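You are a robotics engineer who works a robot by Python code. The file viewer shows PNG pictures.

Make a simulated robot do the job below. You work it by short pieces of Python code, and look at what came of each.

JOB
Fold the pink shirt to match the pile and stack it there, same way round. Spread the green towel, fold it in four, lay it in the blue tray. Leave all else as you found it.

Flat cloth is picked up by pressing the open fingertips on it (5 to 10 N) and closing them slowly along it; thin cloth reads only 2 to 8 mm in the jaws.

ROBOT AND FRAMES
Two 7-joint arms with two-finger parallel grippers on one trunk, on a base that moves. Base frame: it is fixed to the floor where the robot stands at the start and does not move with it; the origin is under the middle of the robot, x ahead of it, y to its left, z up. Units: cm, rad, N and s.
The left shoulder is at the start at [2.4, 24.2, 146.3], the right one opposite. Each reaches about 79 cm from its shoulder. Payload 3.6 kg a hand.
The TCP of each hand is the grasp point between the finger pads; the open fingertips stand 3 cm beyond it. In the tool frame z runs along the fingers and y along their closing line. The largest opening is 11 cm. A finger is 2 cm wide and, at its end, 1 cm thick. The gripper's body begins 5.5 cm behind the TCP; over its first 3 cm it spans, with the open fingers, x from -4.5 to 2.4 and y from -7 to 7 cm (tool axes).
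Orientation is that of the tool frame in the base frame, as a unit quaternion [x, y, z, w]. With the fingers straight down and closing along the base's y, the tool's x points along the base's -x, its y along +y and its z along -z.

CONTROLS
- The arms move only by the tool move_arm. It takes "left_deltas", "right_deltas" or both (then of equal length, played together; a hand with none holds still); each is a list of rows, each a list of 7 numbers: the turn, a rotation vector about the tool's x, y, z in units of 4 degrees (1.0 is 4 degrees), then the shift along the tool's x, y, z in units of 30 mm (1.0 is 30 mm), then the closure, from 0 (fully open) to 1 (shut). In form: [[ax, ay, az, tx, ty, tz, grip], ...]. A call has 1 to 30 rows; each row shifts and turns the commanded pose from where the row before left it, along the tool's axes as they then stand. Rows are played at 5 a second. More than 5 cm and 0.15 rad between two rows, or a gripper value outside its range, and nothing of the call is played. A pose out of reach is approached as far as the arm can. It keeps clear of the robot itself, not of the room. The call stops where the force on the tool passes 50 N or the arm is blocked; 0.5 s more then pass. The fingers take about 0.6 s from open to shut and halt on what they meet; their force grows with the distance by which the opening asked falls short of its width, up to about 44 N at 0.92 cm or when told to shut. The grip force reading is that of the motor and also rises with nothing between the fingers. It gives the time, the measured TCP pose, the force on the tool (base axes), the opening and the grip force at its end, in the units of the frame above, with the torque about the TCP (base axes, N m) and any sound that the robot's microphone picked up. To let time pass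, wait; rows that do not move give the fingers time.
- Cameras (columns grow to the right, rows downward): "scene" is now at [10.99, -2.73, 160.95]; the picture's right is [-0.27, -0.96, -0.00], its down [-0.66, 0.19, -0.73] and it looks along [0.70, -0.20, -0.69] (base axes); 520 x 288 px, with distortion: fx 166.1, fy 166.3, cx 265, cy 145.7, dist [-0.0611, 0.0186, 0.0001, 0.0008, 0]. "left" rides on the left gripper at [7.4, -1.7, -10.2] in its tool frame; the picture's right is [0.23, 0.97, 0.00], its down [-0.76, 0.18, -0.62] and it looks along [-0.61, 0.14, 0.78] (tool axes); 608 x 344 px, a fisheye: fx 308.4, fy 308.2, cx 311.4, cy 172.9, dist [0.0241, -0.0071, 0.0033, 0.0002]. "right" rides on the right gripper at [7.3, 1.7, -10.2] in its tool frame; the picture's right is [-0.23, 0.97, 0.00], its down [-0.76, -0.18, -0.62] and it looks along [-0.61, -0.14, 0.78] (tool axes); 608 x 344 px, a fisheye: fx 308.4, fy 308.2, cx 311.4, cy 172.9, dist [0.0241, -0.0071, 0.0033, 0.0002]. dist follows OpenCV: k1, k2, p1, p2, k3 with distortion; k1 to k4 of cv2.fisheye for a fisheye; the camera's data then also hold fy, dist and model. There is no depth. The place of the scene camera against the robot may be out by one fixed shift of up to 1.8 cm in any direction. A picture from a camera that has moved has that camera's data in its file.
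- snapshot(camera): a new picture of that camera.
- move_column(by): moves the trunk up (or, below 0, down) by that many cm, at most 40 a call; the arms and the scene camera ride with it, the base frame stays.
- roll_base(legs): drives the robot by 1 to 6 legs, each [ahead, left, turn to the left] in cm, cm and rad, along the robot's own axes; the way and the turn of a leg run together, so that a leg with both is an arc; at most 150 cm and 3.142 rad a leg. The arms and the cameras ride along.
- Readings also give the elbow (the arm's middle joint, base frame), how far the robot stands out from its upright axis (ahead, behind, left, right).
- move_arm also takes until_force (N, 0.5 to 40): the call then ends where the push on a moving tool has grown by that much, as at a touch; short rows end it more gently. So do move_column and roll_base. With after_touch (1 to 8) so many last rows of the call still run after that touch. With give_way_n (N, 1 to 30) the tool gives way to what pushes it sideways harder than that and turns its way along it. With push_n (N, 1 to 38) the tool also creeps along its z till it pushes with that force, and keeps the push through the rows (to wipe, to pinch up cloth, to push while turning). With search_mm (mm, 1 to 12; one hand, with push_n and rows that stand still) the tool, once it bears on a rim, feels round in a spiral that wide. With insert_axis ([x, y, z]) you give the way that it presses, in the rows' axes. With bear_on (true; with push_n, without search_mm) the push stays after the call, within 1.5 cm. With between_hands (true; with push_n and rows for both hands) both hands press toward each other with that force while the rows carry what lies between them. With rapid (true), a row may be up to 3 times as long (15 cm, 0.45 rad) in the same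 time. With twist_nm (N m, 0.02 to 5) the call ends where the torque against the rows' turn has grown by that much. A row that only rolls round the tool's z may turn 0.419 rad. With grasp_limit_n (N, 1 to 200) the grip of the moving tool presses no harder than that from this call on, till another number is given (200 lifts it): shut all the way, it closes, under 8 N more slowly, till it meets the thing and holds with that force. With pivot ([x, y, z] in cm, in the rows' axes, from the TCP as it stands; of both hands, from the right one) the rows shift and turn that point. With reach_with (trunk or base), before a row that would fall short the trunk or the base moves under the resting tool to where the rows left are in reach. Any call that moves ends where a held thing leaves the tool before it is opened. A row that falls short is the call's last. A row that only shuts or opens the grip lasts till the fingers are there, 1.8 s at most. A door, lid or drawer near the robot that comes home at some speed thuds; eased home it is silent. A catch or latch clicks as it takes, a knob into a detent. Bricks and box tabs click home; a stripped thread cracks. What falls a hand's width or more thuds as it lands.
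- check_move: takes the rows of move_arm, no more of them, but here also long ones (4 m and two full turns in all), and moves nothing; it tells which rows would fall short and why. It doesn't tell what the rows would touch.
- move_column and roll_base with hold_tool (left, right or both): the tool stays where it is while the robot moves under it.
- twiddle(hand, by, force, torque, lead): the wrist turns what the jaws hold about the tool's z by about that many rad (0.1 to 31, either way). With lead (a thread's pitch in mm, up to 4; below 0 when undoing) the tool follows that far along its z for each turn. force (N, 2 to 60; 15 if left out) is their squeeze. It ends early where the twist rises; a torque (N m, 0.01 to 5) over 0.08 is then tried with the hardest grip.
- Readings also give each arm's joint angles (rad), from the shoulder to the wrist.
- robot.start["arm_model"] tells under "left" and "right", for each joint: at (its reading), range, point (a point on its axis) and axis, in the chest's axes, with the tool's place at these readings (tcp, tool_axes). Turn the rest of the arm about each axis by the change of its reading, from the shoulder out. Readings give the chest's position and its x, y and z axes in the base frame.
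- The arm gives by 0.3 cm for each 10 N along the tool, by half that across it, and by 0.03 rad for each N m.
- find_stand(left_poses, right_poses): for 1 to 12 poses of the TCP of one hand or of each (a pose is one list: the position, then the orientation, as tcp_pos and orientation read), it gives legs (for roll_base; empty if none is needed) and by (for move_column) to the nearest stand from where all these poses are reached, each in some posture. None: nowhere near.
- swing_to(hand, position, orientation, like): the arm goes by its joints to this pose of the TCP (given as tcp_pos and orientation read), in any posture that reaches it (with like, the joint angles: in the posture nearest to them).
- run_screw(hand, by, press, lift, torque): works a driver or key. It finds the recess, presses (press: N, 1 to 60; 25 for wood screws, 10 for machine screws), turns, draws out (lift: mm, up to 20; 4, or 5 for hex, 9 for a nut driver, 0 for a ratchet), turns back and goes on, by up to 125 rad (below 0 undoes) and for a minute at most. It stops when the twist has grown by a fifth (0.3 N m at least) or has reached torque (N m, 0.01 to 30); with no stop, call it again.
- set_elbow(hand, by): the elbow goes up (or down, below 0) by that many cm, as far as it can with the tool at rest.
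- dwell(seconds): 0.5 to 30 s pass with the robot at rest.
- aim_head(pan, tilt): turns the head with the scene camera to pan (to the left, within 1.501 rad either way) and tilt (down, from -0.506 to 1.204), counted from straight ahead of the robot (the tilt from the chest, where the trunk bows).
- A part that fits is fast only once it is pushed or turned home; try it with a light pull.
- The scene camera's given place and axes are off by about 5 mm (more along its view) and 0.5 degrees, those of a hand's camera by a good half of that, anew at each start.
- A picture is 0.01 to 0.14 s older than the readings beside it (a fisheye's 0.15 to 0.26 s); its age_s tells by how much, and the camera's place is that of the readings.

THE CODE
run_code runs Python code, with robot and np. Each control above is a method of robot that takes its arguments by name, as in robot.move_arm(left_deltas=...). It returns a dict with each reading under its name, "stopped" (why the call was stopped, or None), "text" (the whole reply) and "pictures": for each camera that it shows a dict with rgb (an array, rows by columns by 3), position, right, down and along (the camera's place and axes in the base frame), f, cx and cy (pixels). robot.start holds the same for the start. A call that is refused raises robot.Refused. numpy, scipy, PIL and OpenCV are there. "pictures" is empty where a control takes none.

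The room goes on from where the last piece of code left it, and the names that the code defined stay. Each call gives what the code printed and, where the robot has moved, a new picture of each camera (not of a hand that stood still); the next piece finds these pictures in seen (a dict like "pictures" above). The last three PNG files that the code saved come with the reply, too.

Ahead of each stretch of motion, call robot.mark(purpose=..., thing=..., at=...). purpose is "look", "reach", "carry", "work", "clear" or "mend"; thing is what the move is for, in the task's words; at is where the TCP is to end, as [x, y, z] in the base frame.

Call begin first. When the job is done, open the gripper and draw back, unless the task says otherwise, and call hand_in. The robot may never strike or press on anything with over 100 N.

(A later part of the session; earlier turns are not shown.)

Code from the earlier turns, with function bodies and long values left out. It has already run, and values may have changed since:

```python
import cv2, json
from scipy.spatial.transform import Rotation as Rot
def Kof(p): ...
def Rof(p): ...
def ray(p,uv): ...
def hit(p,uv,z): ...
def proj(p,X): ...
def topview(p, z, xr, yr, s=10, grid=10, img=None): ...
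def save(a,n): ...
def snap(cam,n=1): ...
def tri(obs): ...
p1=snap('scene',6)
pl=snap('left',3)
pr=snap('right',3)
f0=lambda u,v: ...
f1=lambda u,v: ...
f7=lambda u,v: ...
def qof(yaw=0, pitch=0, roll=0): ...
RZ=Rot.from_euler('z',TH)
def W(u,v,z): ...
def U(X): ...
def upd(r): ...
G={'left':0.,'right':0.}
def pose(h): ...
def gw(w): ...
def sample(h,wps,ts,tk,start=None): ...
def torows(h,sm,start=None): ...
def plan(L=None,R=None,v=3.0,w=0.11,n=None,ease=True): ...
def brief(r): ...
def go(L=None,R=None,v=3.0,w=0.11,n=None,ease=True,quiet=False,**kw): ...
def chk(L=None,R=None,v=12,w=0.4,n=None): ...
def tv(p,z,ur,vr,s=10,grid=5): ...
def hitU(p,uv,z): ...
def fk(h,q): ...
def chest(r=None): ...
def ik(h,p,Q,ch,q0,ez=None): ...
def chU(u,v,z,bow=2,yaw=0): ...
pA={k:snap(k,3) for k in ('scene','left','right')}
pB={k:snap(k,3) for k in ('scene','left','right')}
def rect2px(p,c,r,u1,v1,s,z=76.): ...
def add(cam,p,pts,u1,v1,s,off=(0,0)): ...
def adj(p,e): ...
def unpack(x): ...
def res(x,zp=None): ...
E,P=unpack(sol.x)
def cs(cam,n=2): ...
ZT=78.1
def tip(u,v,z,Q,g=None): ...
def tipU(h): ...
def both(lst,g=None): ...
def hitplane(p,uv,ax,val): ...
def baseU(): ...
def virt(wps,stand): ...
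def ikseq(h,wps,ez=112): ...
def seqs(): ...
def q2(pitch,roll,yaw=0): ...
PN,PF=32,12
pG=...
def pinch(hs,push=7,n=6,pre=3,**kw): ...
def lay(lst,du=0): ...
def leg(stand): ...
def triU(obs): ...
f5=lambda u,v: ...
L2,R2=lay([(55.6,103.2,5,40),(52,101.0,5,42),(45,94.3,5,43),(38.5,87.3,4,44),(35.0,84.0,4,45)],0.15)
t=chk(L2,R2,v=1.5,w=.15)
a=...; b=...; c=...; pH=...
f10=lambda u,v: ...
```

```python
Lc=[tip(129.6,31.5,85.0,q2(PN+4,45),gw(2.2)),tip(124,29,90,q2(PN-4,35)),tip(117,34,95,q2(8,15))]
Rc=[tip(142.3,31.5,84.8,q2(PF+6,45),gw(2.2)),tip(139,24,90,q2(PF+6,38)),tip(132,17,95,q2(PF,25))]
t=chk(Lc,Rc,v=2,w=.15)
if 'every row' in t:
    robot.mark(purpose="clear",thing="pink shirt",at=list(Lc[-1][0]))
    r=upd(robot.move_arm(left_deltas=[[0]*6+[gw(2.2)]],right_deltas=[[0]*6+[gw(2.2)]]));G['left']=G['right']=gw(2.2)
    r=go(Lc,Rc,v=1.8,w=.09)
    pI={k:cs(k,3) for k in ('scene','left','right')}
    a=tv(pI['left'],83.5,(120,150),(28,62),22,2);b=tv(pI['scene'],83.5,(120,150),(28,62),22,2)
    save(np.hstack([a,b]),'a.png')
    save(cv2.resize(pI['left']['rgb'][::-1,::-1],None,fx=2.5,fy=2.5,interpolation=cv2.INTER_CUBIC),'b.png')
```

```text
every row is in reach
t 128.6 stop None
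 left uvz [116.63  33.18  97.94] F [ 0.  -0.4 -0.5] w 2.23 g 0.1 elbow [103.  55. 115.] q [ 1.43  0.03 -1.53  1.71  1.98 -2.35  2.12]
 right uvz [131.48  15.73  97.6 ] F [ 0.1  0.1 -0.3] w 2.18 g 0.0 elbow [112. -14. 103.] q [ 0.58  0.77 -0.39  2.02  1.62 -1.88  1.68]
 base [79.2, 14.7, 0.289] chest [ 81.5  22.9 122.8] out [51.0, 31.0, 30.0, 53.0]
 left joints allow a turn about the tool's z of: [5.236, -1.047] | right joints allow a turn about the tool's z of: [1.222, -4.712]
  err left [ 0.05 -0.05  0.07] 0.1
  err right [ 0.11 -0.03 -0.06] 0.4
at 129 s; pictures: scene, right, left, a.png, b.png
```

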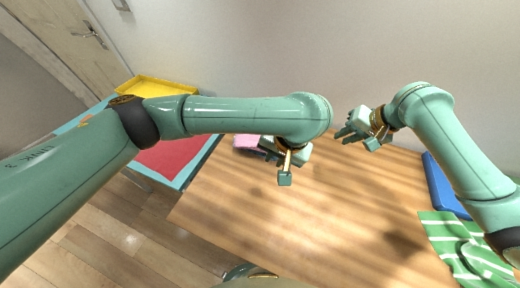

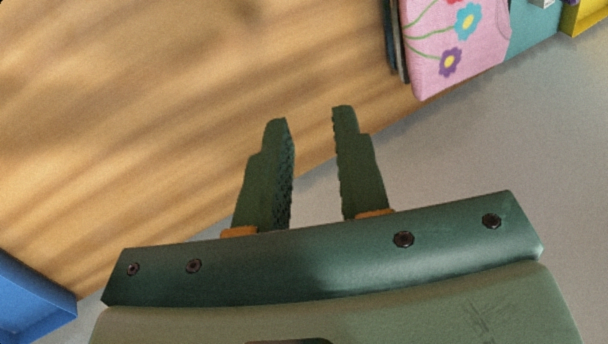

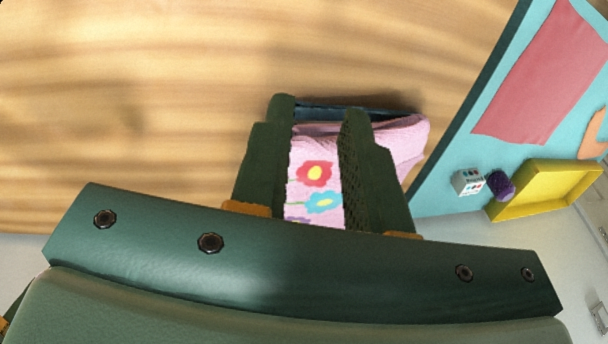

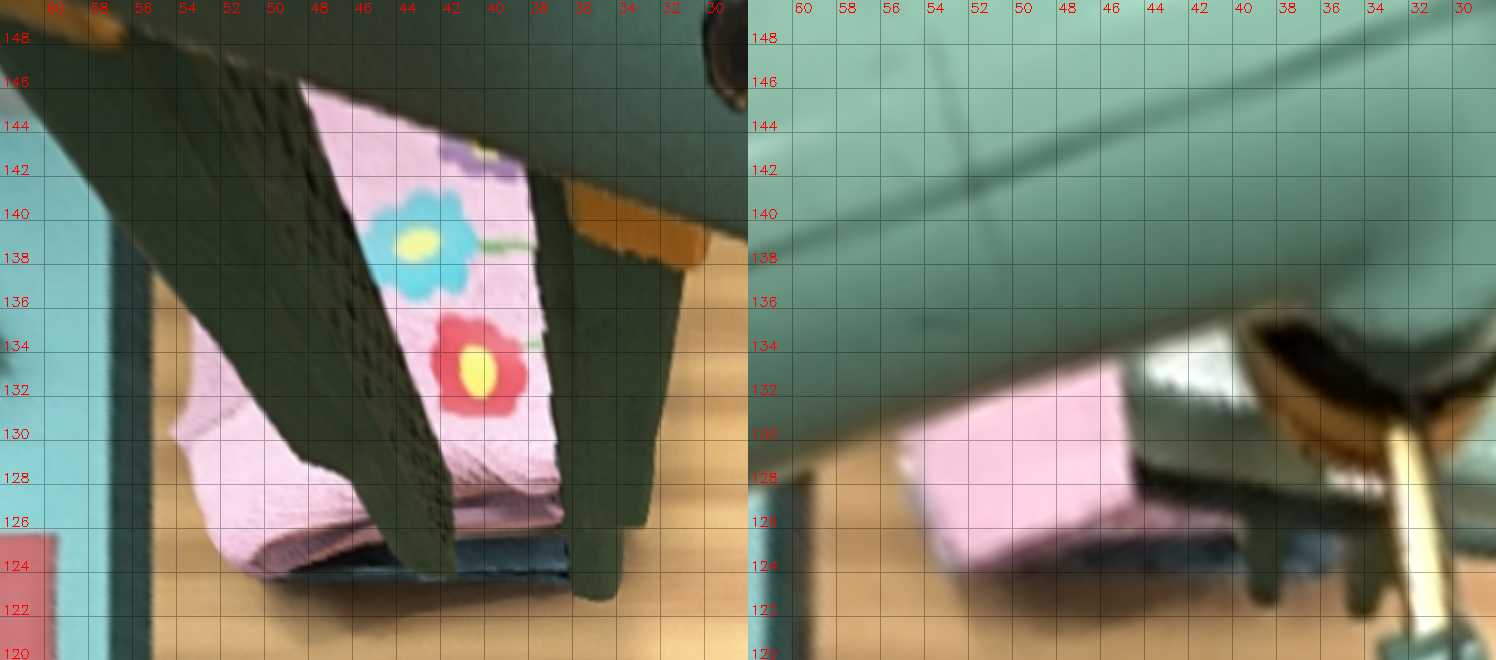

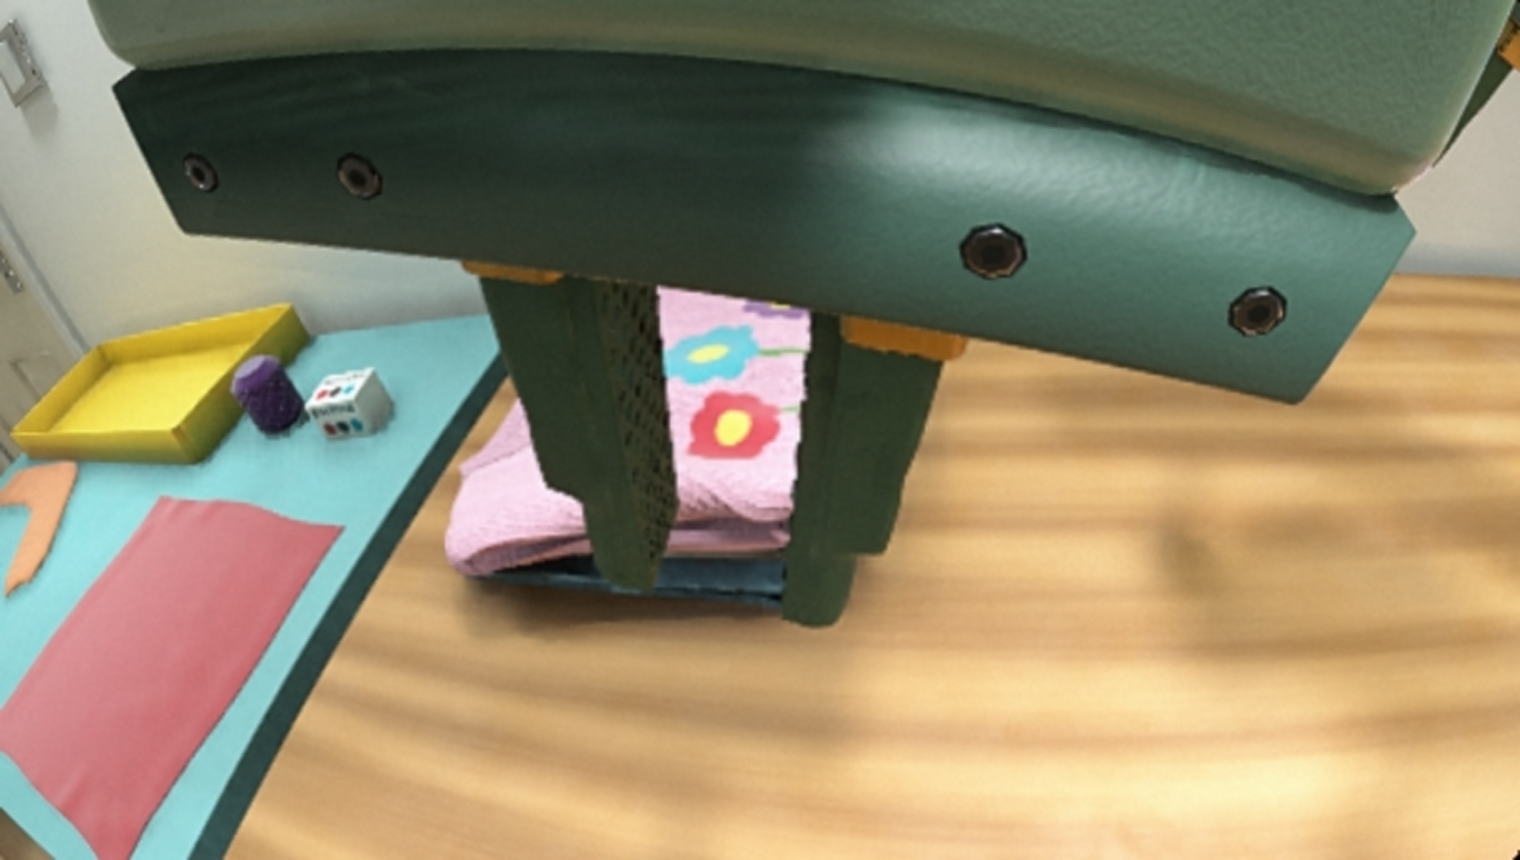

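```python
Lw=[(W(120,47,98),qof(-40,12),gw(7)),(W(129,60,95),qof(-85,12),gw(9))]
t=chk(Lw,None,v=3,w=.15)
if 'every row' in t:
    robot.mark(purpose="look",thing="pink shirt",at=list(Lw[-1][0]))
    r=go(Lw,None,v=3,w=.12)
    pJ={k:cs(k,4) for k in ('scene','left','right')}
    a=tv(pJ['left'],83.8,(120,150),(28,62),22,2);b=tv(pJ['scene'],83.8,(120,150),(28,62),22,2)
    save(np.hstack([a,b]),'a.png')
    save(cv2.resize(pJ['left']['rgb'][::-1,::-1],None,fx=2.5,fy=2.5,interpolation=cv2.INTER_CUBIC),'b.png')
```

```text
every row is in reach
t 132.0 stop None
 left uvz [129.02  60.01  95.01] F [ 0.3 -0.1  0.1] w 8.95 g 0.0 elbow [ 97.  63. 109.] q [ 1.14  0.32 -0.82  1.18  1.46 -1.96 -0.66]
 right uvz [131.47  15.7   97.55] F [ 0.1  0.2 -0.3] w 2.18 g 0.0 elbow [112. -14. 103.] q [ 0.58  0.77 -0.38  2.02  1.62 -1.88  1.68]
 base [79.2, 14.7, 0.289] chest [ 81.5  22.9 122.8] out [68.0, 31.0, 40.0, 53.0]
 left joints allow a turn about the tool's z of: [2.269, -3.665]
  err left [0.02 0.01 0.01] 0.3
at 132 s; pictures: scene, left, a.png, b.png
```

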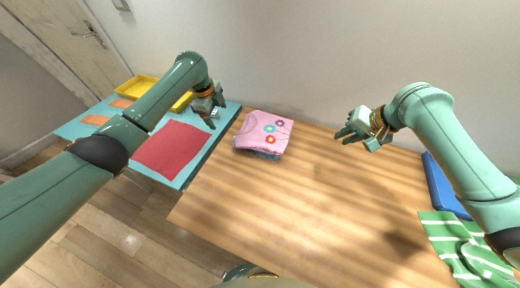

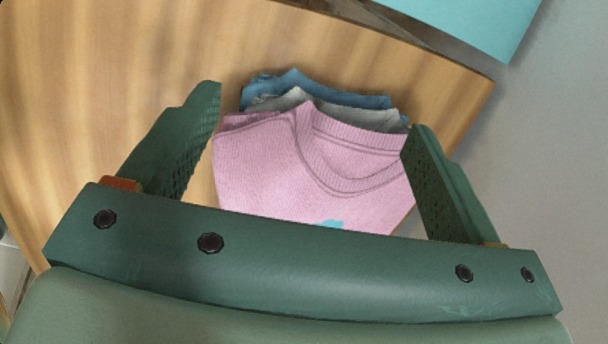

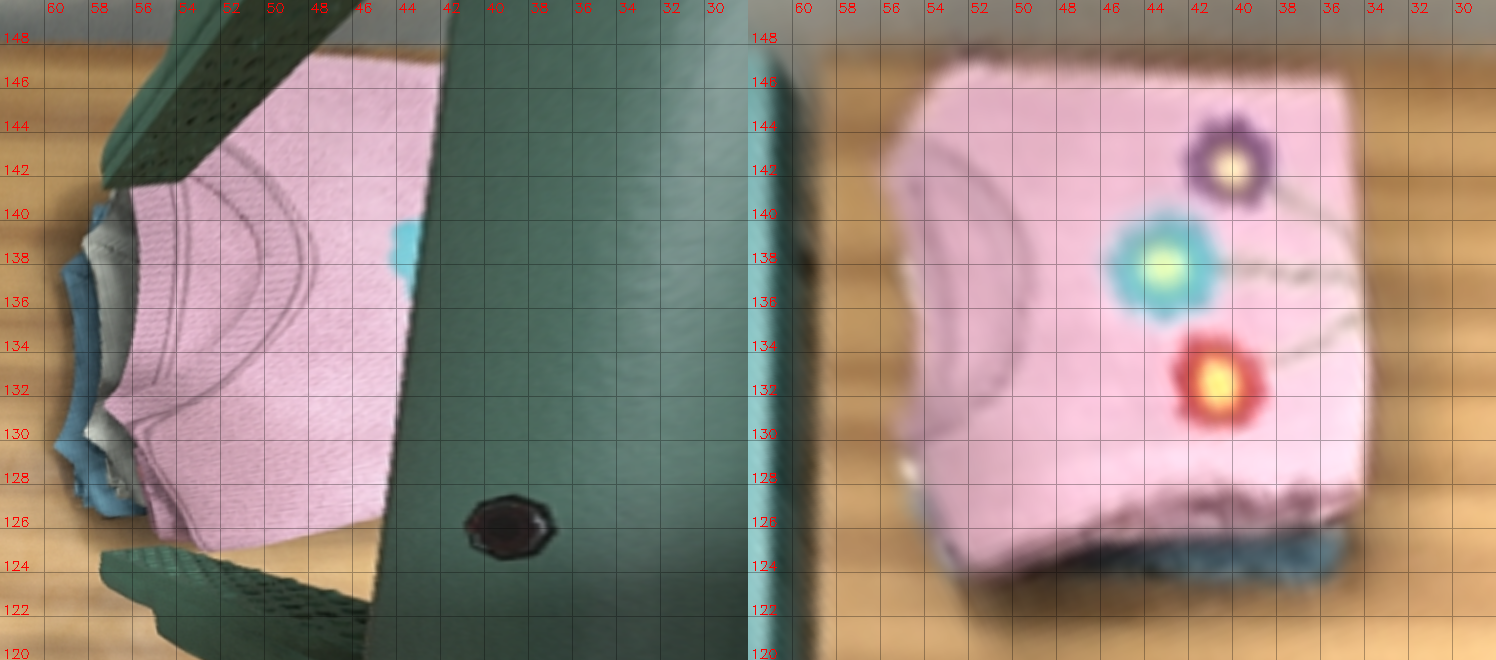

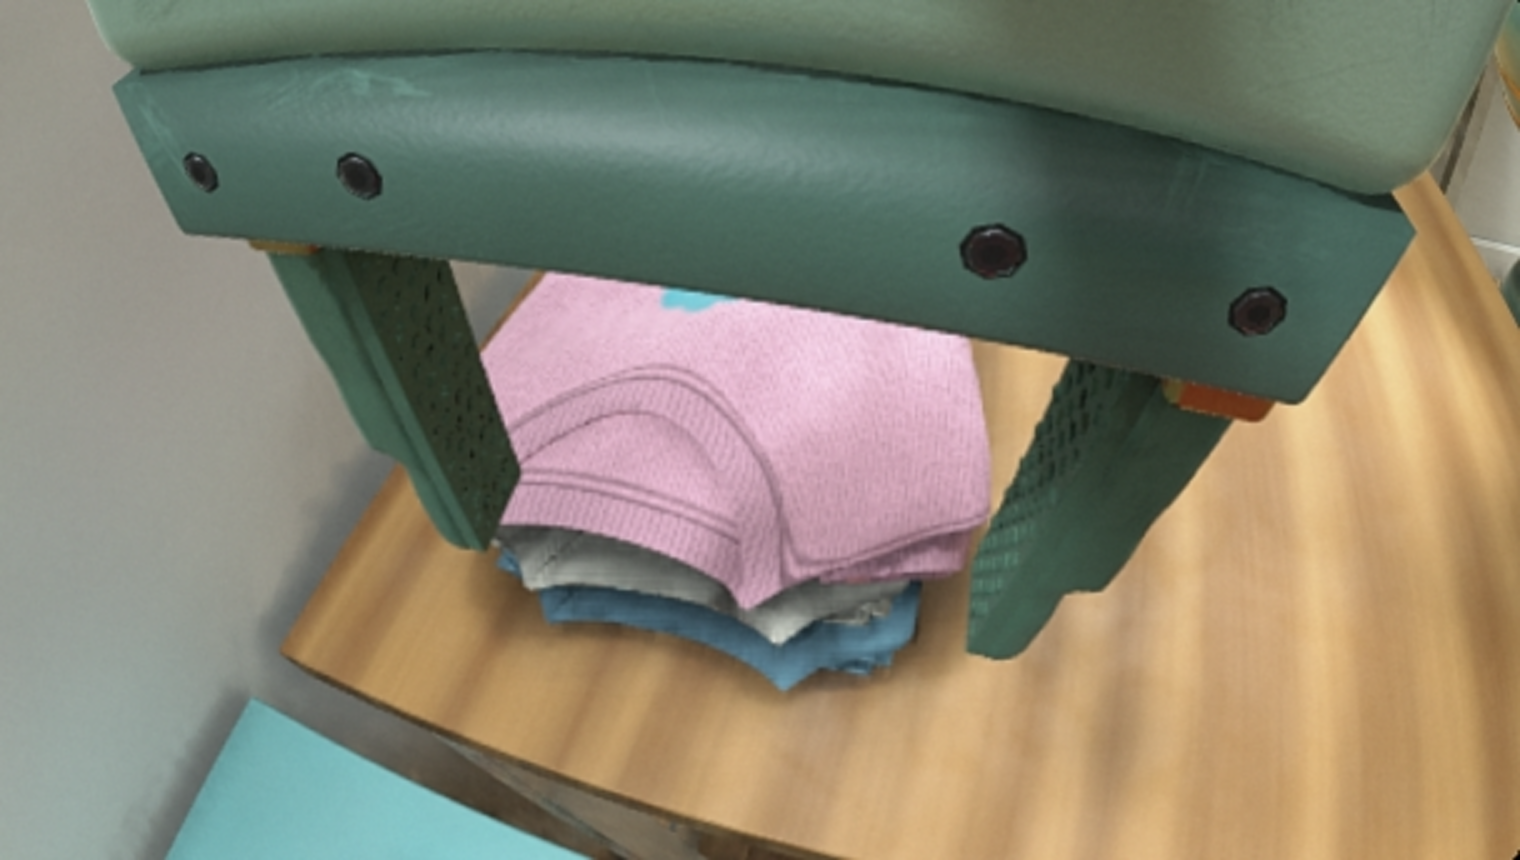

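```python
a=tv(adj(pB['right'],E['right']),79.5,(98,136),(-42,-10),22,2);b=tv(adj(pA['right'],E['right']),79.5,(98,136),(-42,-10),22,2)
save(np.hstack([a,b]),'a.png')
save(cv2.resize(pB['right']['rgb'][15:200,140:330][::-1,::-1],None,fx=6,fy=6,interpolation=cv2.INTER_CUBIC),'b.png')
x=cv2.resize(pr['rgb'][115:235,225:405][::-1,::-1],None,fx=5,fy=5,interpolation=cv2.INTER_CUBIC);y=cv2.resize(pl['rgb'][95:215,0:110][::-1,::-1],None,fx=5,fy=5,interpolation=cv2.INTER_CUBIC)
save(np.hstack([x,y]),'c.png')
```

```text
at 132 s; pictures: a.png, b.png, c.png
```

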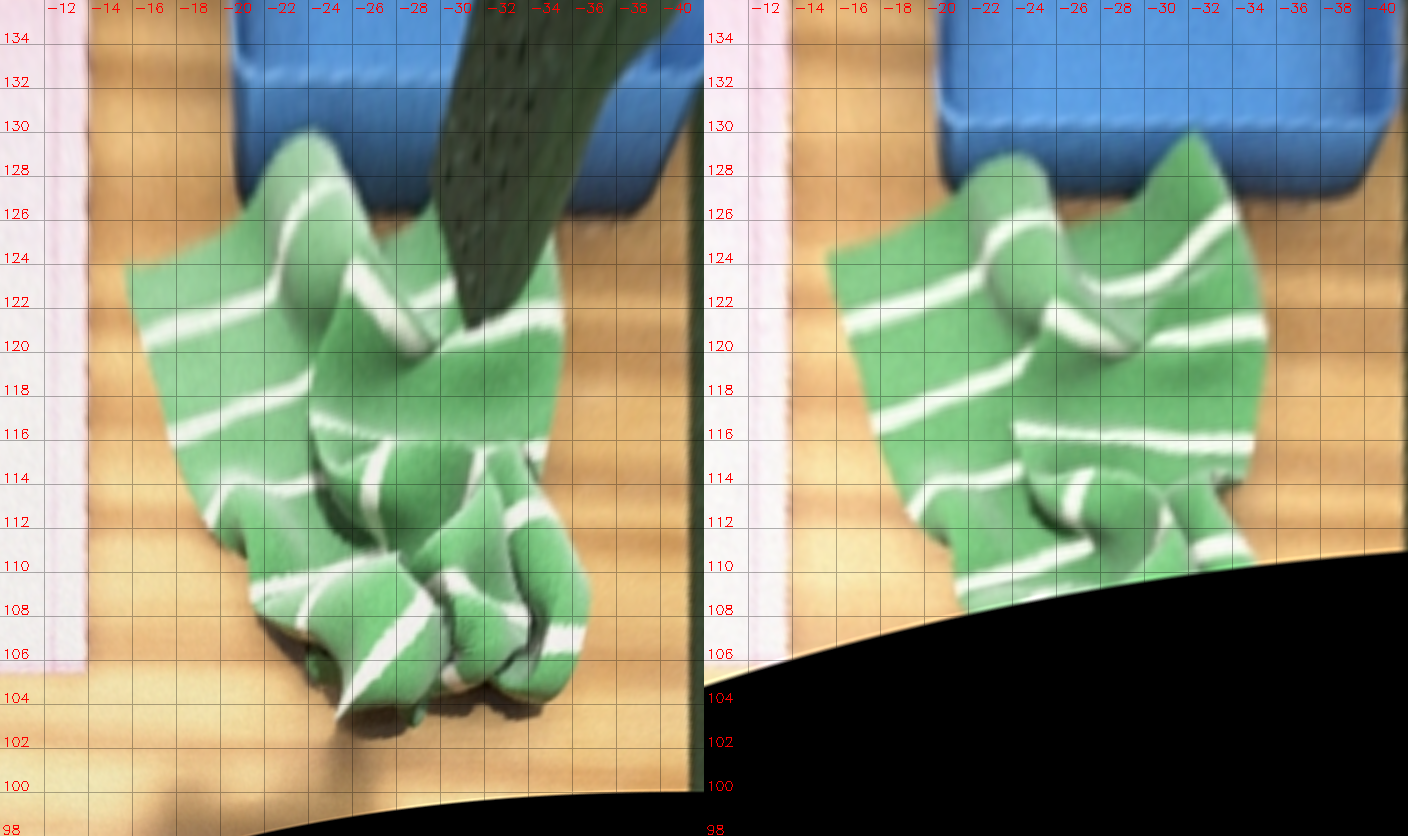

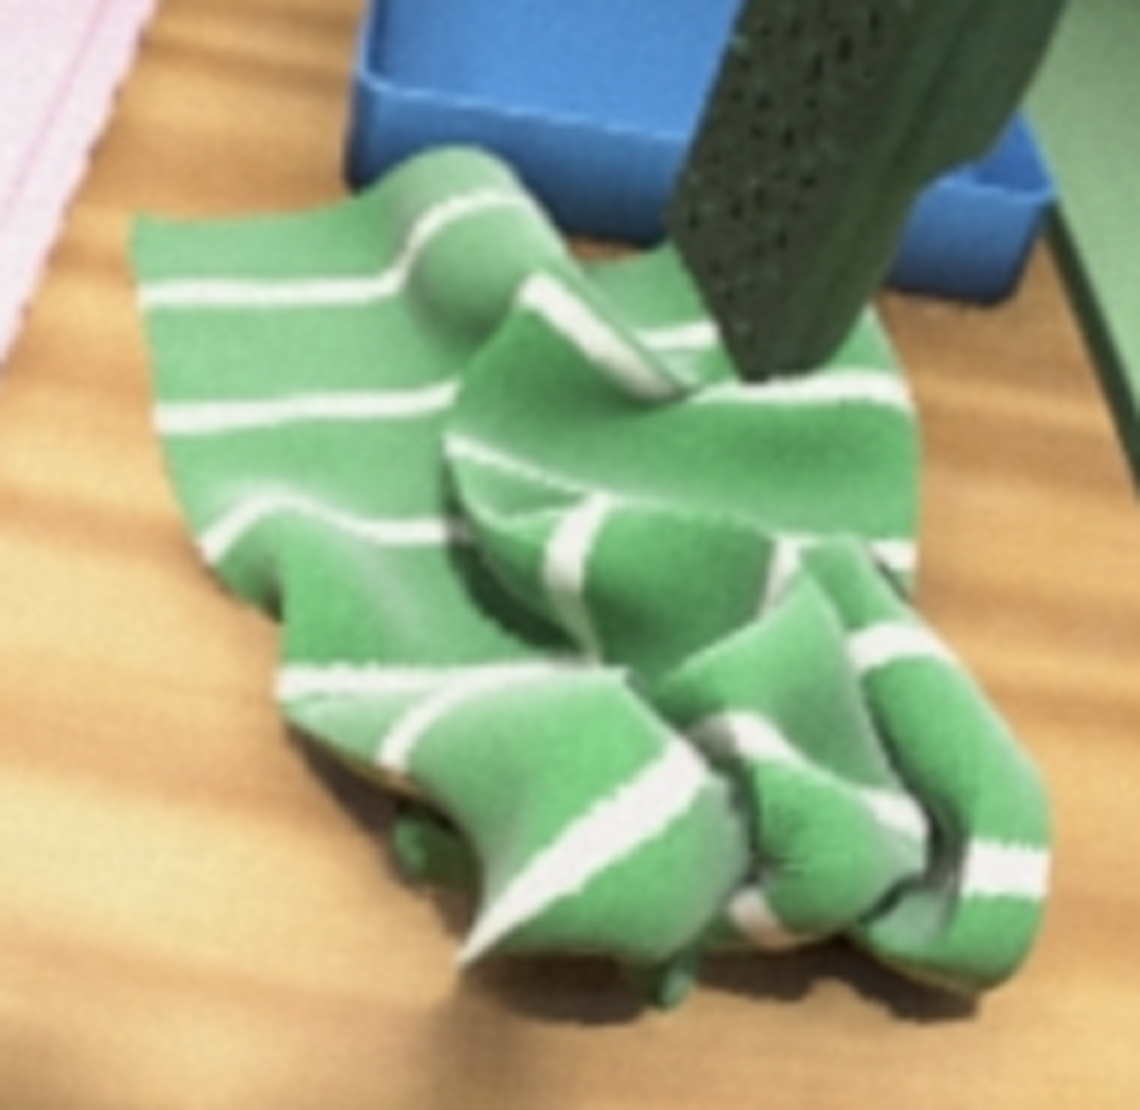

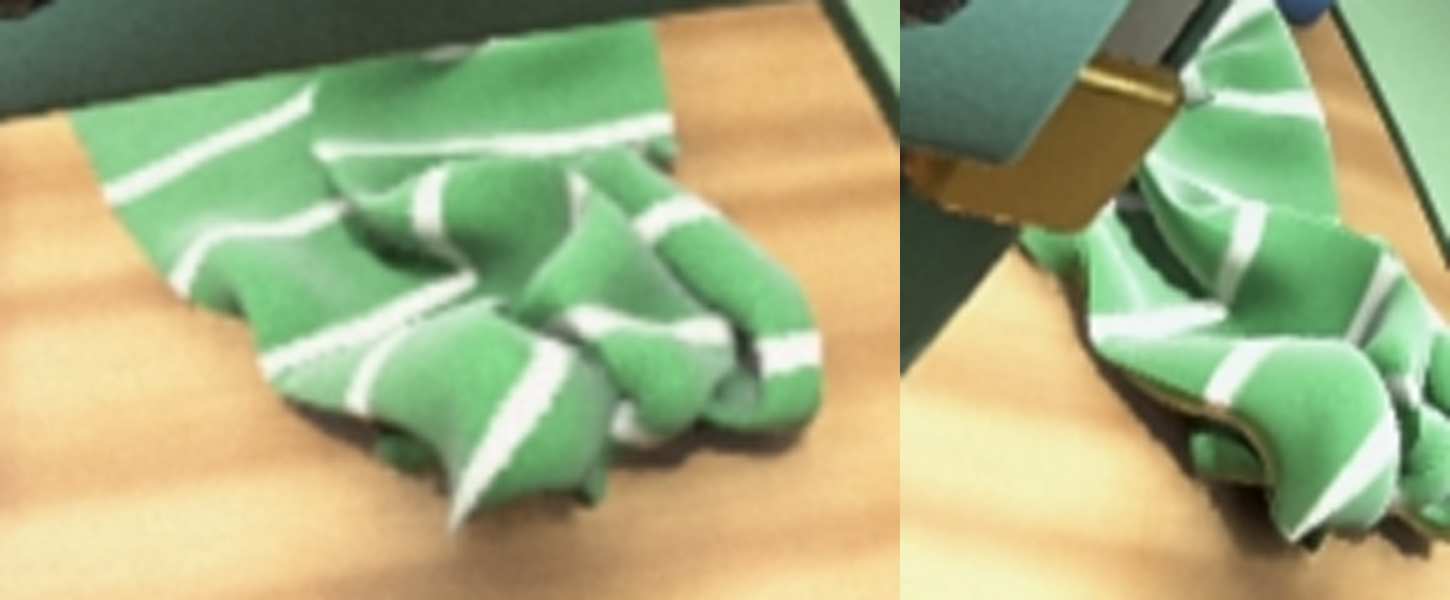

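```python
Ar,Br=adj(pA['right'],E['right']),adj(pB['right'],E['right']);Bs=adj(pB['scene'],E['scene']);r0=adj(pr,E['right']);l0=adj(pl,E['left']);s1=adj(p1,E['scene'])
def rp(p,u,v,z): return proj(p,[W(u,v,z)])[0]
b6=lambda c,r:(329-((c+.5)/6-.5),199-((r+.5)/6-.5))
c5=lambda c,r:(404-((c+.5)/5-.5),234-((r+.5)/5-.5))
d5=lambda c,r:(109-((c-900+.5)/5-.5),214-((r+.5)/5-.5))
print('A',triU([(Br,b6(131,215)),(Ar,rp(Ar,124.4,-15.5,79.5)),(Bs,rp(Bs,125,-15.2,78.5))]))
print('B',triU([(Ar,rp(Ar,130,-32.3,79.5)),(Bs,rp(Bs,131.3,-34.3,78.5)),(s1,f7(1308,270))]))
print('C',triU([(Br,b6(462,970)),(r0,c5(453,530)),(l0,d5(1292,543))]))
print('arch',triU([(Br,b6(460,147)),(Ar,rp(Ar,129,-24,79.5))]))
print('rim near left',triU([(Br,b6(365,85)),(Ar,rp(Ar,130.8,-21,79.5))]))
save(np.hstack([tv(Ar,82,(120,155),(-46,-16),20,2),tv(pG['scene'],82,(120,155),(-46,-16),20,2)]),'a.png')
save(np.hstack([tv(Ar,78.3,(120,155),(-46,-16),20,2),tv(pG['scene'],78.3,(120,155),(-46,-16),20,2)]),'b.png')
```

```text
A (array([125.3, -15.3,  78.4]), [0.12, 0.05, 0.16])
B (array([127.4, -31.6,  82.1]), [0.06, 0.07, 0.1])
C (array([102.4, -25.1,  80.8]), [0.08, 0.27, 0.19])
arch (array([127.8, -23.8,  80.7]), [0.13, 0.13])
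rim near left (array([128.6, -21. ,  81.7]), [0.06, 0.06])
at 132 s; pictures: a.png, b.png
```

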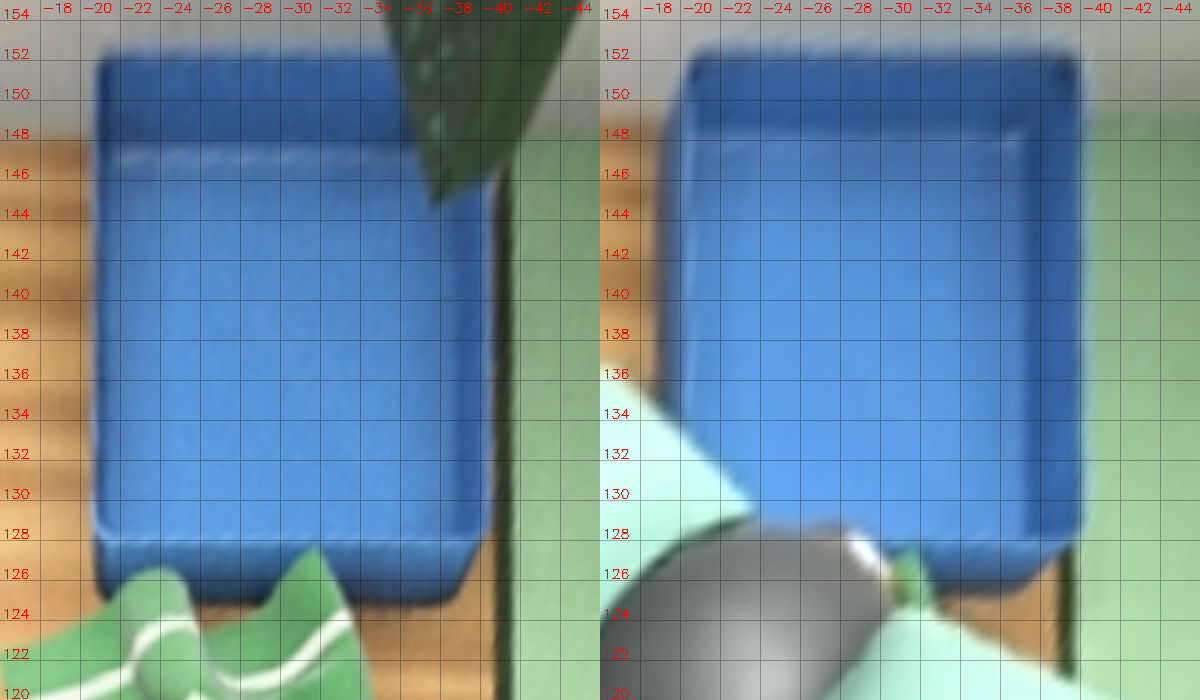

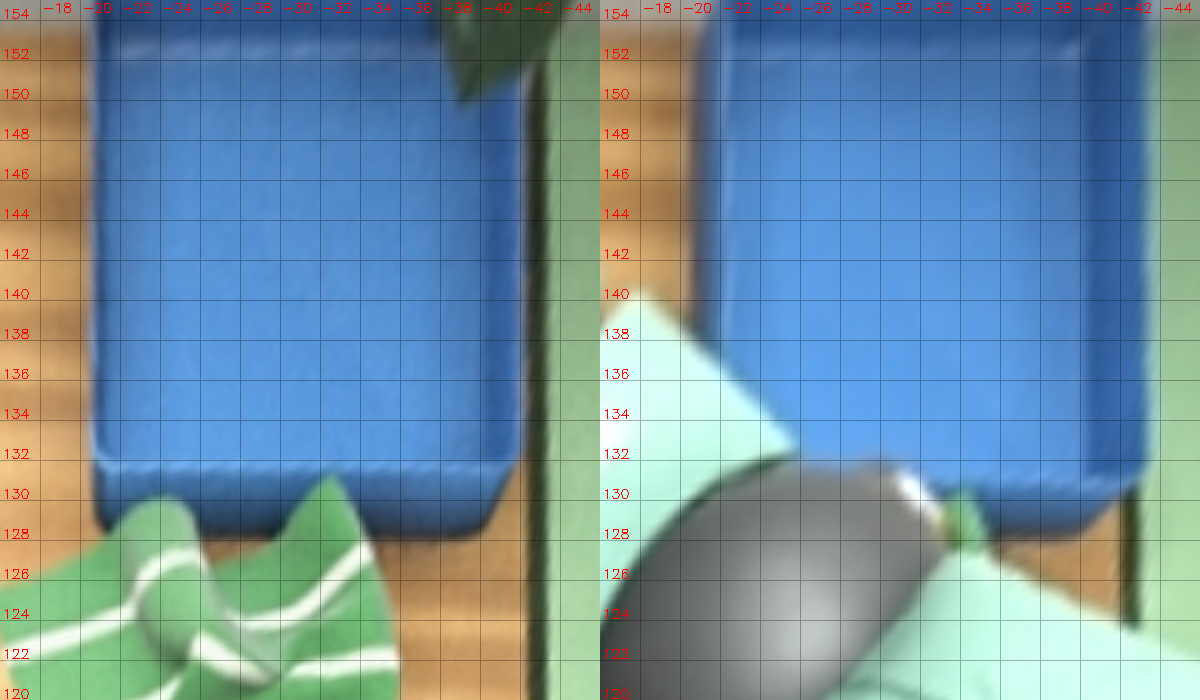

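```python
st3=(68,-13,0)
def q3(yaw,pitch=0,roll=0): return q2(pitch,roll,yaw)
Lw=virt([tip(121,-13,91,q3(-80,12,-10),gw(4))],st3);Rw=virt([tip(121,-36,91,q3(90,12,0),gw(4))],st3)
print([U(x[0][0]) for x in (Lw,Rw)],leg(st3))
t=chk(Lw,Rw,v=4,w=0.15)
if 'every row' in t:
    robot.mark(purpose="reach",thing="green towel",at=list(W(121,-24,94)))
    r=go(Lw,Rw,v=3,w=0.12)
    r=upd(robot.roll_base(legs=[leg(st3)]));brief(r);print(baseU())
    pK={k:cs(k,3) for k in ('scene','left','right')}
    a=tv(pK['left'],78.5,(100,136),(-42,-8),20,2);b=tv(pK['right'],78.5,(100,136),(-42,-8),20,2)
    save(np.hstack([a,b]),'a.png')
    save(tv(pK['scene'],ZT+.3,(88,160),(-48,68),13),'b.png')
    save(cv2.resize(pK['right']['rgb'][:250],None,fx=2.5,fy=2.5,interpolation=cv2.INTER_CUBIC),'c.png')
    print(tipU('left'),tipU('right'))
```

```text
[array([126.35794876,  40.60151151,  93.88986202]), array([134.88128304,  18.69141761,  93.9344428 ])] [-15.859199759444824, -31.757519018404427, -0.371]
every row is in reach
t 136.4 stop None
 left uvz [126.39  40.56  93.8 ] F [0.7 0.1 0.1] w 4.03 g 0.0 elbow [ 98.  56. 104.] q [ 1.    0.11 -0.94  1.48  1.39 -2.05  0.29]
 right uvz [134.86  18.7   94.01] F [-0.1 -0.3 -0.3] w 3.98 g 0.0 elbow [116.  -6. 104.] q [ 0.83  0.55 -0.65  1.73  1.56 -2.26 -0.11]
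 base [79.2, 14.7, 0.289] chest [ 81.5  22.9 122.8] out [57.0, 31.0, 32.0, 47.0]
 left joints allow a turn about the tool's z of: [3.316, -2.967] | right joints allow a turn about the tool's z of: [3.84, -2.793]
  err left [ 0.03 -0.04 -0.09] 0.6
  err right [-0.02  0.01  0.08] 0.5
t 139.4 stop None
 left uvz [120.43 -12.61  93.8 ] F [ 0.5 -0.4  0. ] w 4.03 g 0.0 elbow [100.  13. 104.] q [ 1.    0.11 -0.94  1.48  1.39 -2.05  0.28]
 right uvz [120.1  -36.08  93.97] F [-0.1  0.1 -0.1] w 3.98 g 0.0 elbow [ 93. -52. 103.] q [ 0.83  0.55 -0.65  1.73  1.55 -2.25 -0.11]
 base [66.52, -17.64, -0.088] chest [ 72.2 -12.3 122.8] out [57.0, 32.0, 32.0, 47.0]
(np.float64(67.741344567978), np.float64(-12.132198321923214), np.float64(-0.34377467707849346))
[121.05329872 -13.10115994  90.90770055] [120.728689   -36.09872089  91.03683678]
at 139 s; pictures: scene, right, left, a.png, b.png, c.png
```

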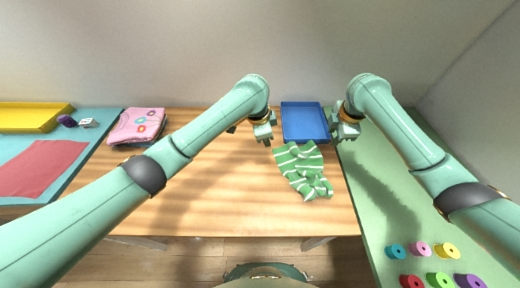

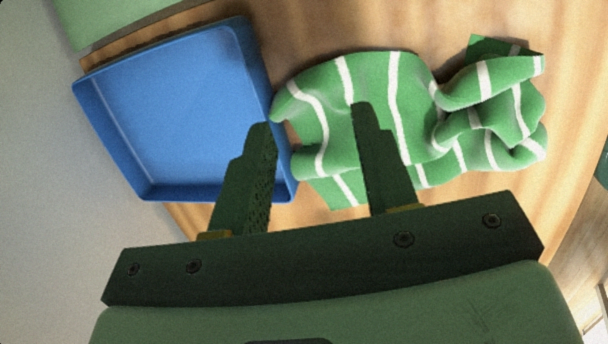

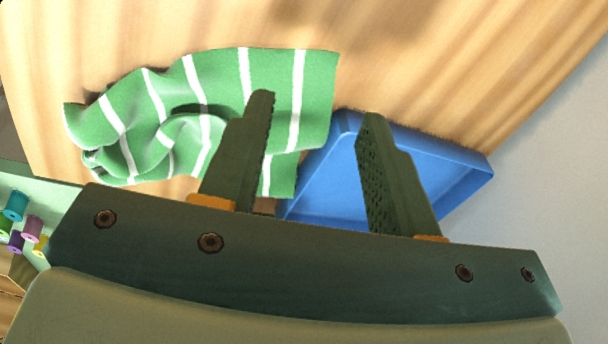

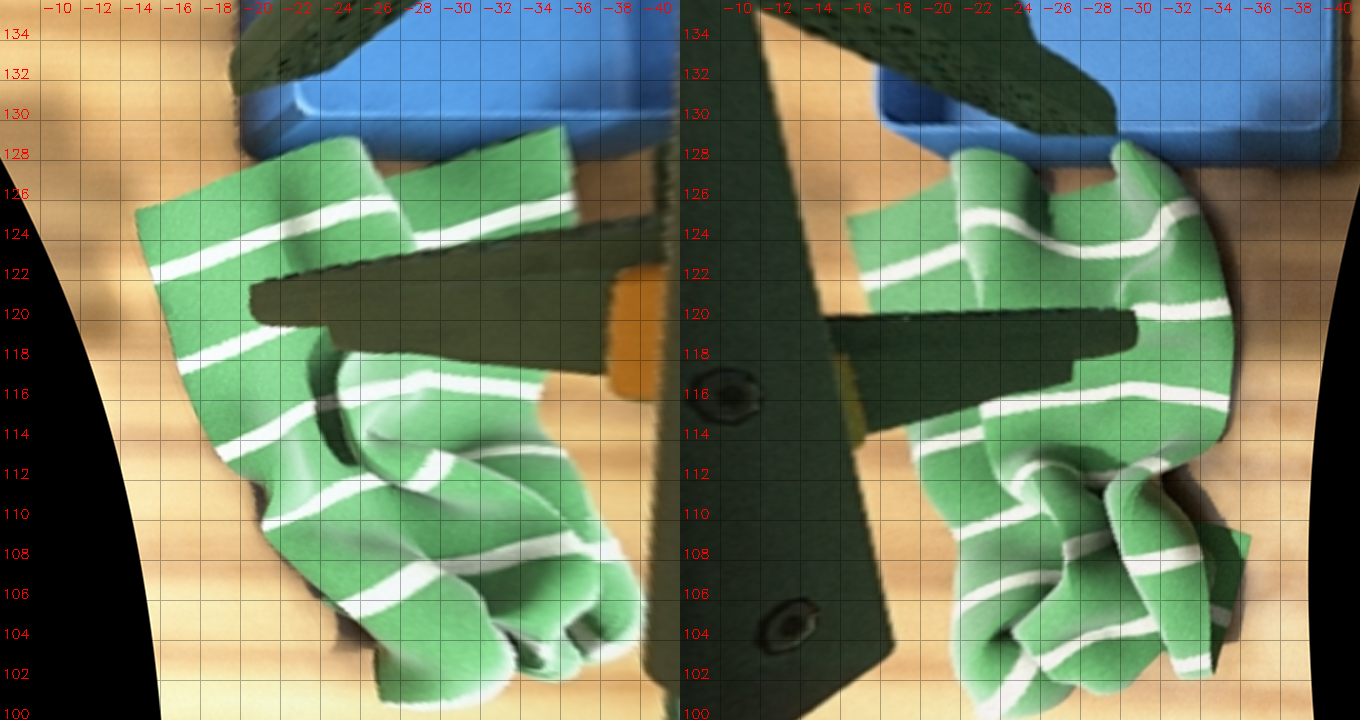

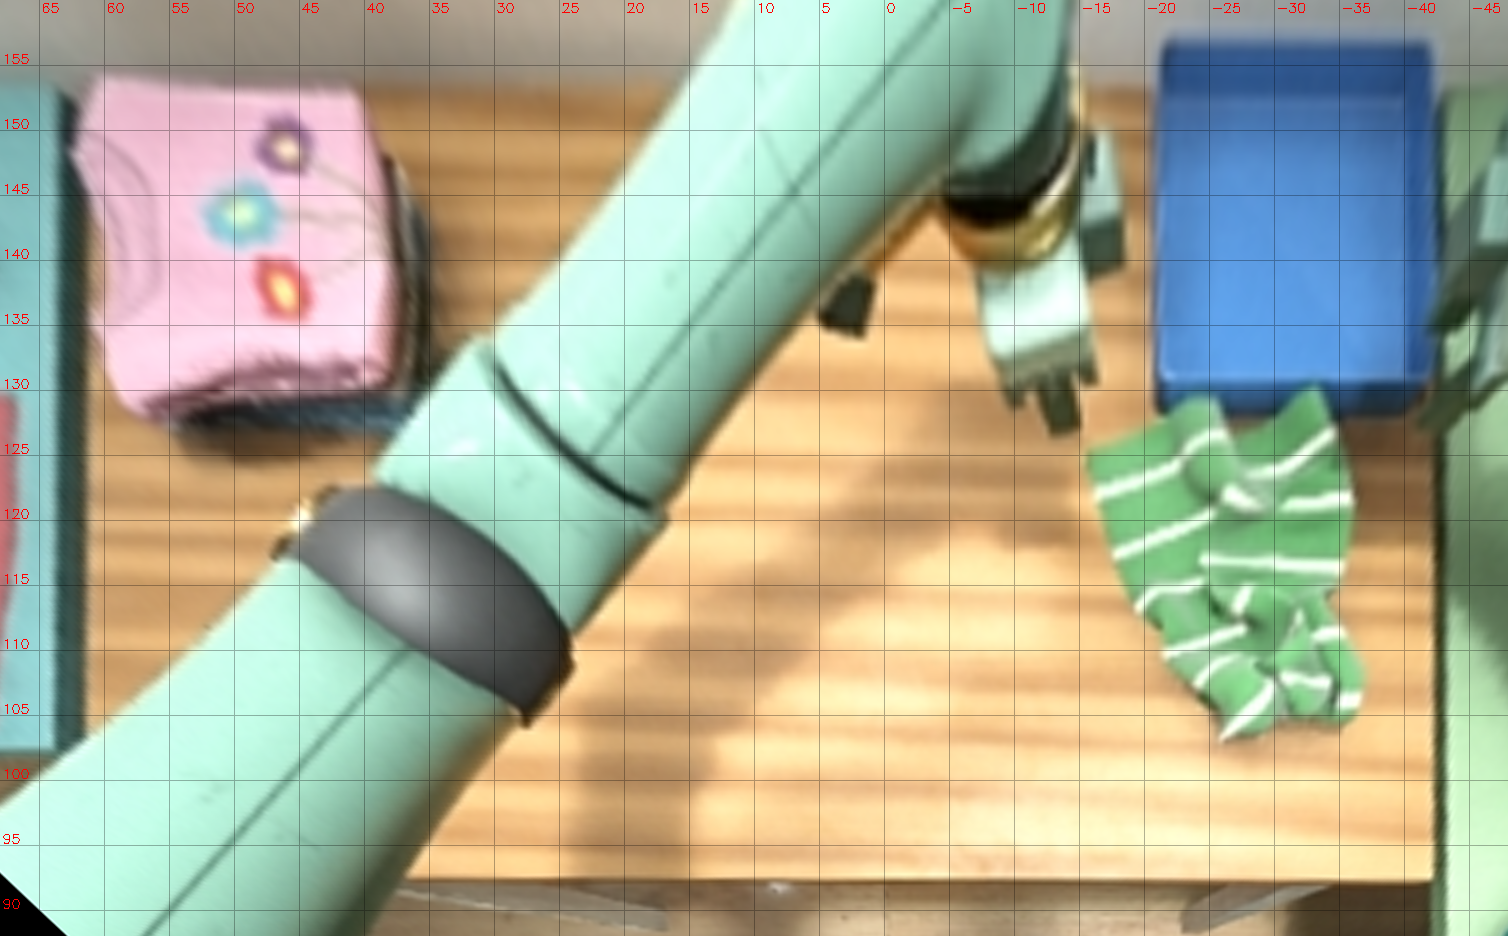

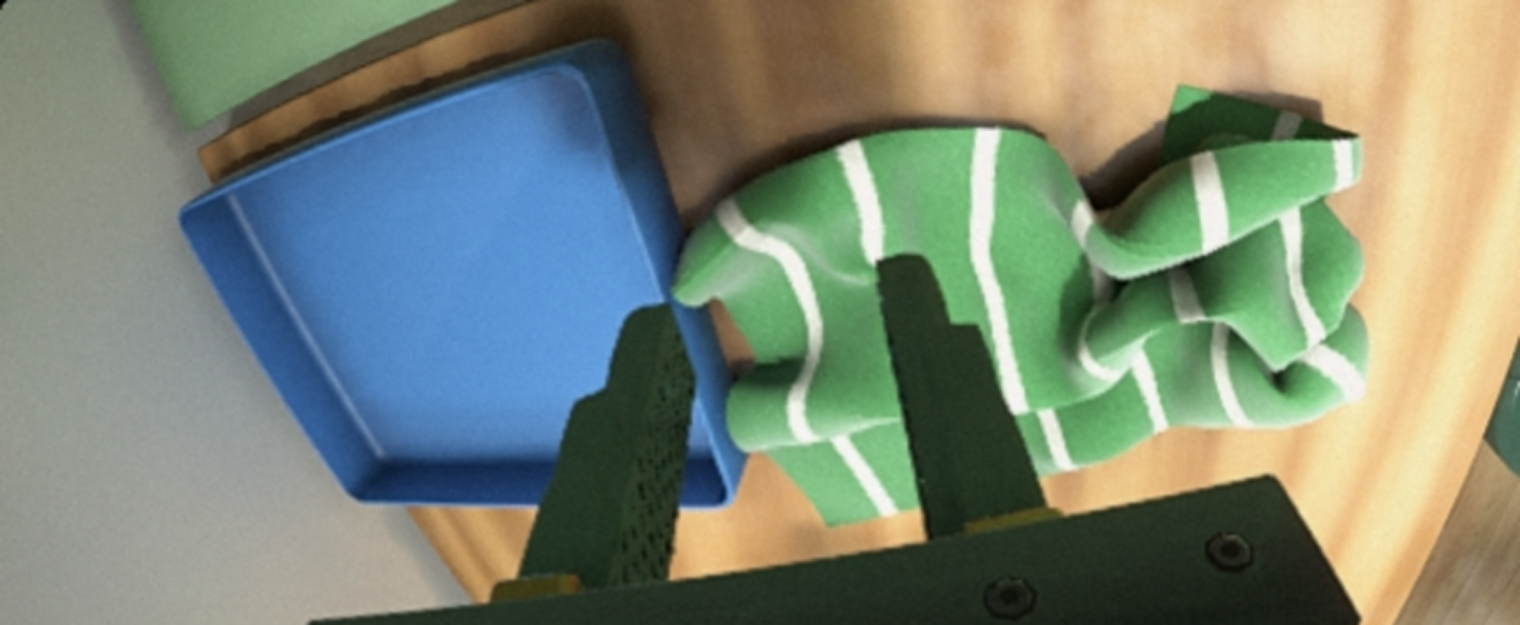

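```python
def q4(yaw,lean=0,pitch=0):
    R0=np.array([[-1,0,0],[0,1,0],[0,0,-1.]])
    return RZ*Rot.from_euler('y',-pitch,degrees=True)*Rot.from_euler('z',yaw,degrees=True)*Rot.from_euler('y',-lean,degrees=True)*Rot.from_matrix(R0)
Q=q4(-71,25)
Lw=[tip(124.05,-17.7,81.2,Q,gw(3.4))]
t=chk(Lw+[tip(124.05,-17.7,78.2,Q)],None,v=3,w=.15)
if 'every row' in t:
    robot.mark(purpose="reach",thing="green towel",at=list(tip(124.05,-17.7,78.5,Q)[0]))
    r=go(Lw,None,v=2.2,w=.08)
    p=cs('left',2)
    save(tv(p,78.3,(114,132),(-26,-8),40,1),'a.png')
```

```text
every row is in reach
t 141.4 stop None
 left uvz [123.6  -16.49  83.91] F [ 1.1 -0.6  0.7] w 3.44 g 0.1 elbow [ 98.   9. 102.] q [ 0.92 -0.02 -0.86  1.    1.21 -1.47 -0.13]
 right uvz [120.07 -36.11  93.99] F [0.1 0.2 0. ] w 3.98 g 0.0 elbow [ 93. -52. 103.] q [ 0.83  0.55 -0.65  1.73  1.55 -2.25 -0.11]
 base [66.51, -17.63, -0.088] chest [ 72.1 -12.3 122.8] out [61.0, 32.0, 31.0, 47.0]
 left joints allow a turn about the tool's z of: [2.793, -3.316]
  err left [-0.04  0.01 -0.01] 0.4
at 141 s; pictures: scene, left, a.png
```

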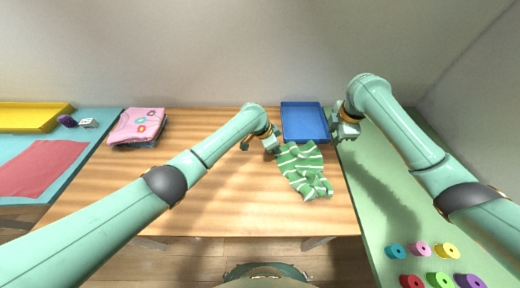

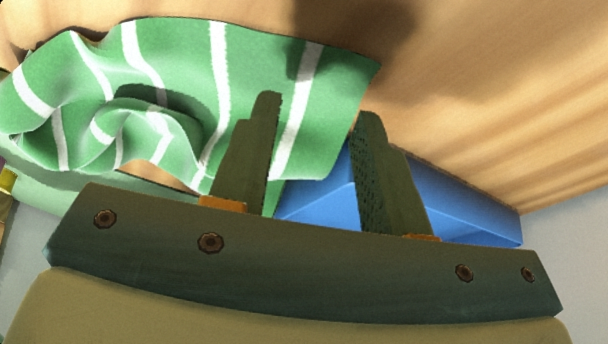

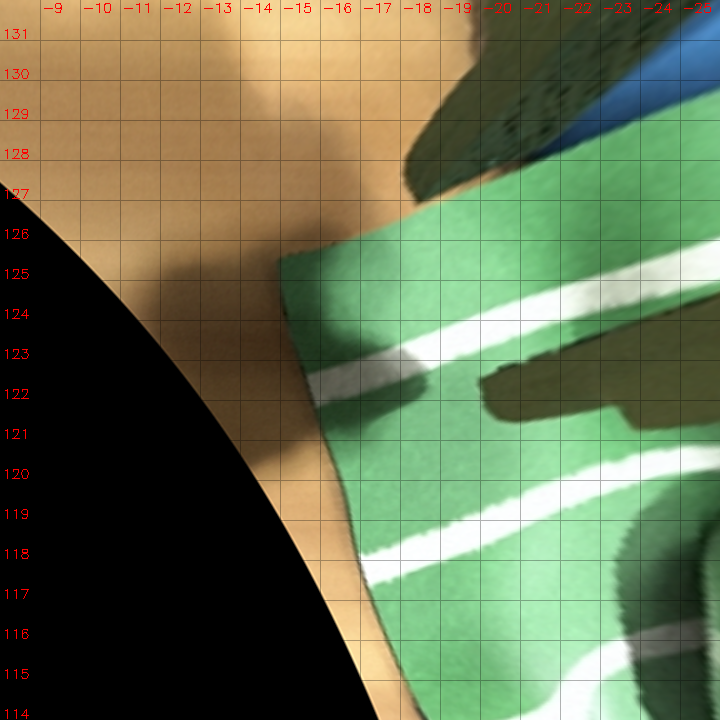

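```python
r=go([tip(124.05,-17.7,77.6,Q)],None,v=0.45,ease=False,until_force=3,quiet=True);print(r['stopped'],tipU('left'))
robot.mark(purpose="work",thing="green towel",at=list(pose('left')[0]))
r=pinch(['left'],n=6)
print(tipU('left'))
```

```text
stopped in row 8 (left hand): the force on the tool changed by as much as was asked; the commanded pose now lies on the row's line, as far along as the tool got [123.93537313 -17.78618362  78.51511455]
t 146.7 stop None
 left uvz [123.68 -16.7   81.18] F [ 0.6 -0.2  7.7] w 0.18 g 42.8 elbow [ 98.   8. 102.] q [ 0.91 -0.05 -0.85  0.89  1.19 -1.36 -0.24]
 right uvz [120.03 -36.1   94.04] F [0.2 0.4 0. ] w 3.98 g 0.0 elbow [ 93. -52. 103.] q [ 0.83  0.55 -0.65  1.73  1.55 -2.25 -0.11]
 base [66.51, -17.64, -0.088] chest [ 72.  -12.3 122.8] out [61.0, 32.0, 30.0, 47.0]
 left joints allow a turn about the tool's z of: [2.793, -3.491]
[124.08516781 -17.92131247  78.47157177]
at 147 s; pictures: scene, left
```

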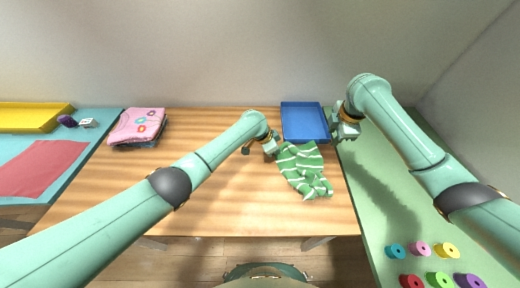

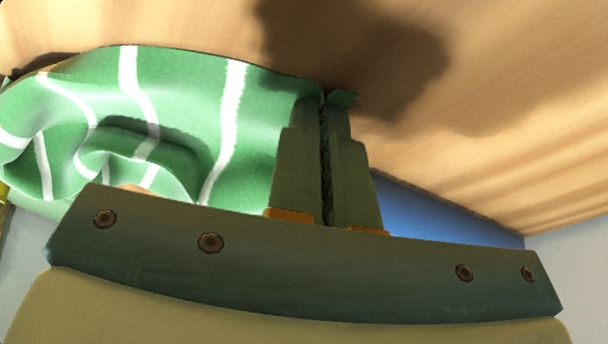

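```python
Lw=[tip(123.6,-16,80.2,q4(-73,25)),tip(121.5,2,80.8,q4(-85,22))]
t=chk(Lw,None,v=3,w=.15)
if 'every row' in t:
    robot.mark(purpose="work",thing="green towel",at=list(Lw[-1][0]))
    r=go(Lw,None,v=1.6,w=.08)
    pK={k:cs(k,3) for k in ('scene','left','right')}
    a=tv(pK['scene'],78.4,(98,136),(-38,6),18,2);b=tv(pK['right'],78.4,(98,136),(-38,6),18,2)
    save(np.hstack([a,b]),'a.png')
    save(cv2.resize(pK['right']['rgb'][:250],None,fx=2.5,fy=2.5,interpolation=cv2.INTER_CUBIC),'c.png')
```

```text
every row is in reach
t 150.2 stop None
 left uvz [121.4    3.11  83.3 ] F [ 1.2 -0.6  0.5] w 0.18 g 42.4 elbow [ 95.  23. 102.] q [ 0.8   0.42 -0.74  1.3   1.56 -1.7  -0.47]
 right uvz [120.09 -36.1   94.01] F [ 0.2  0.1 -0.1] w 3.98 g 0.1 elbow [ 93. -52. 103.] q [ 0.83  0.55 -0.65  1.73  1.55 -2.25 -0.11]
 base [66.51, -17.64, -0.088] chest [ 72.1 -12.3 122.8] out [59.0, 32.0, 43.0, 47.0]
 left joints allow a turn about the tool's z of: [2.443, -3.491]
  err left [ 0.   -0.01 -0.28] 0.2
at 153 s; pictures: scene, left, a.png, c.png
```

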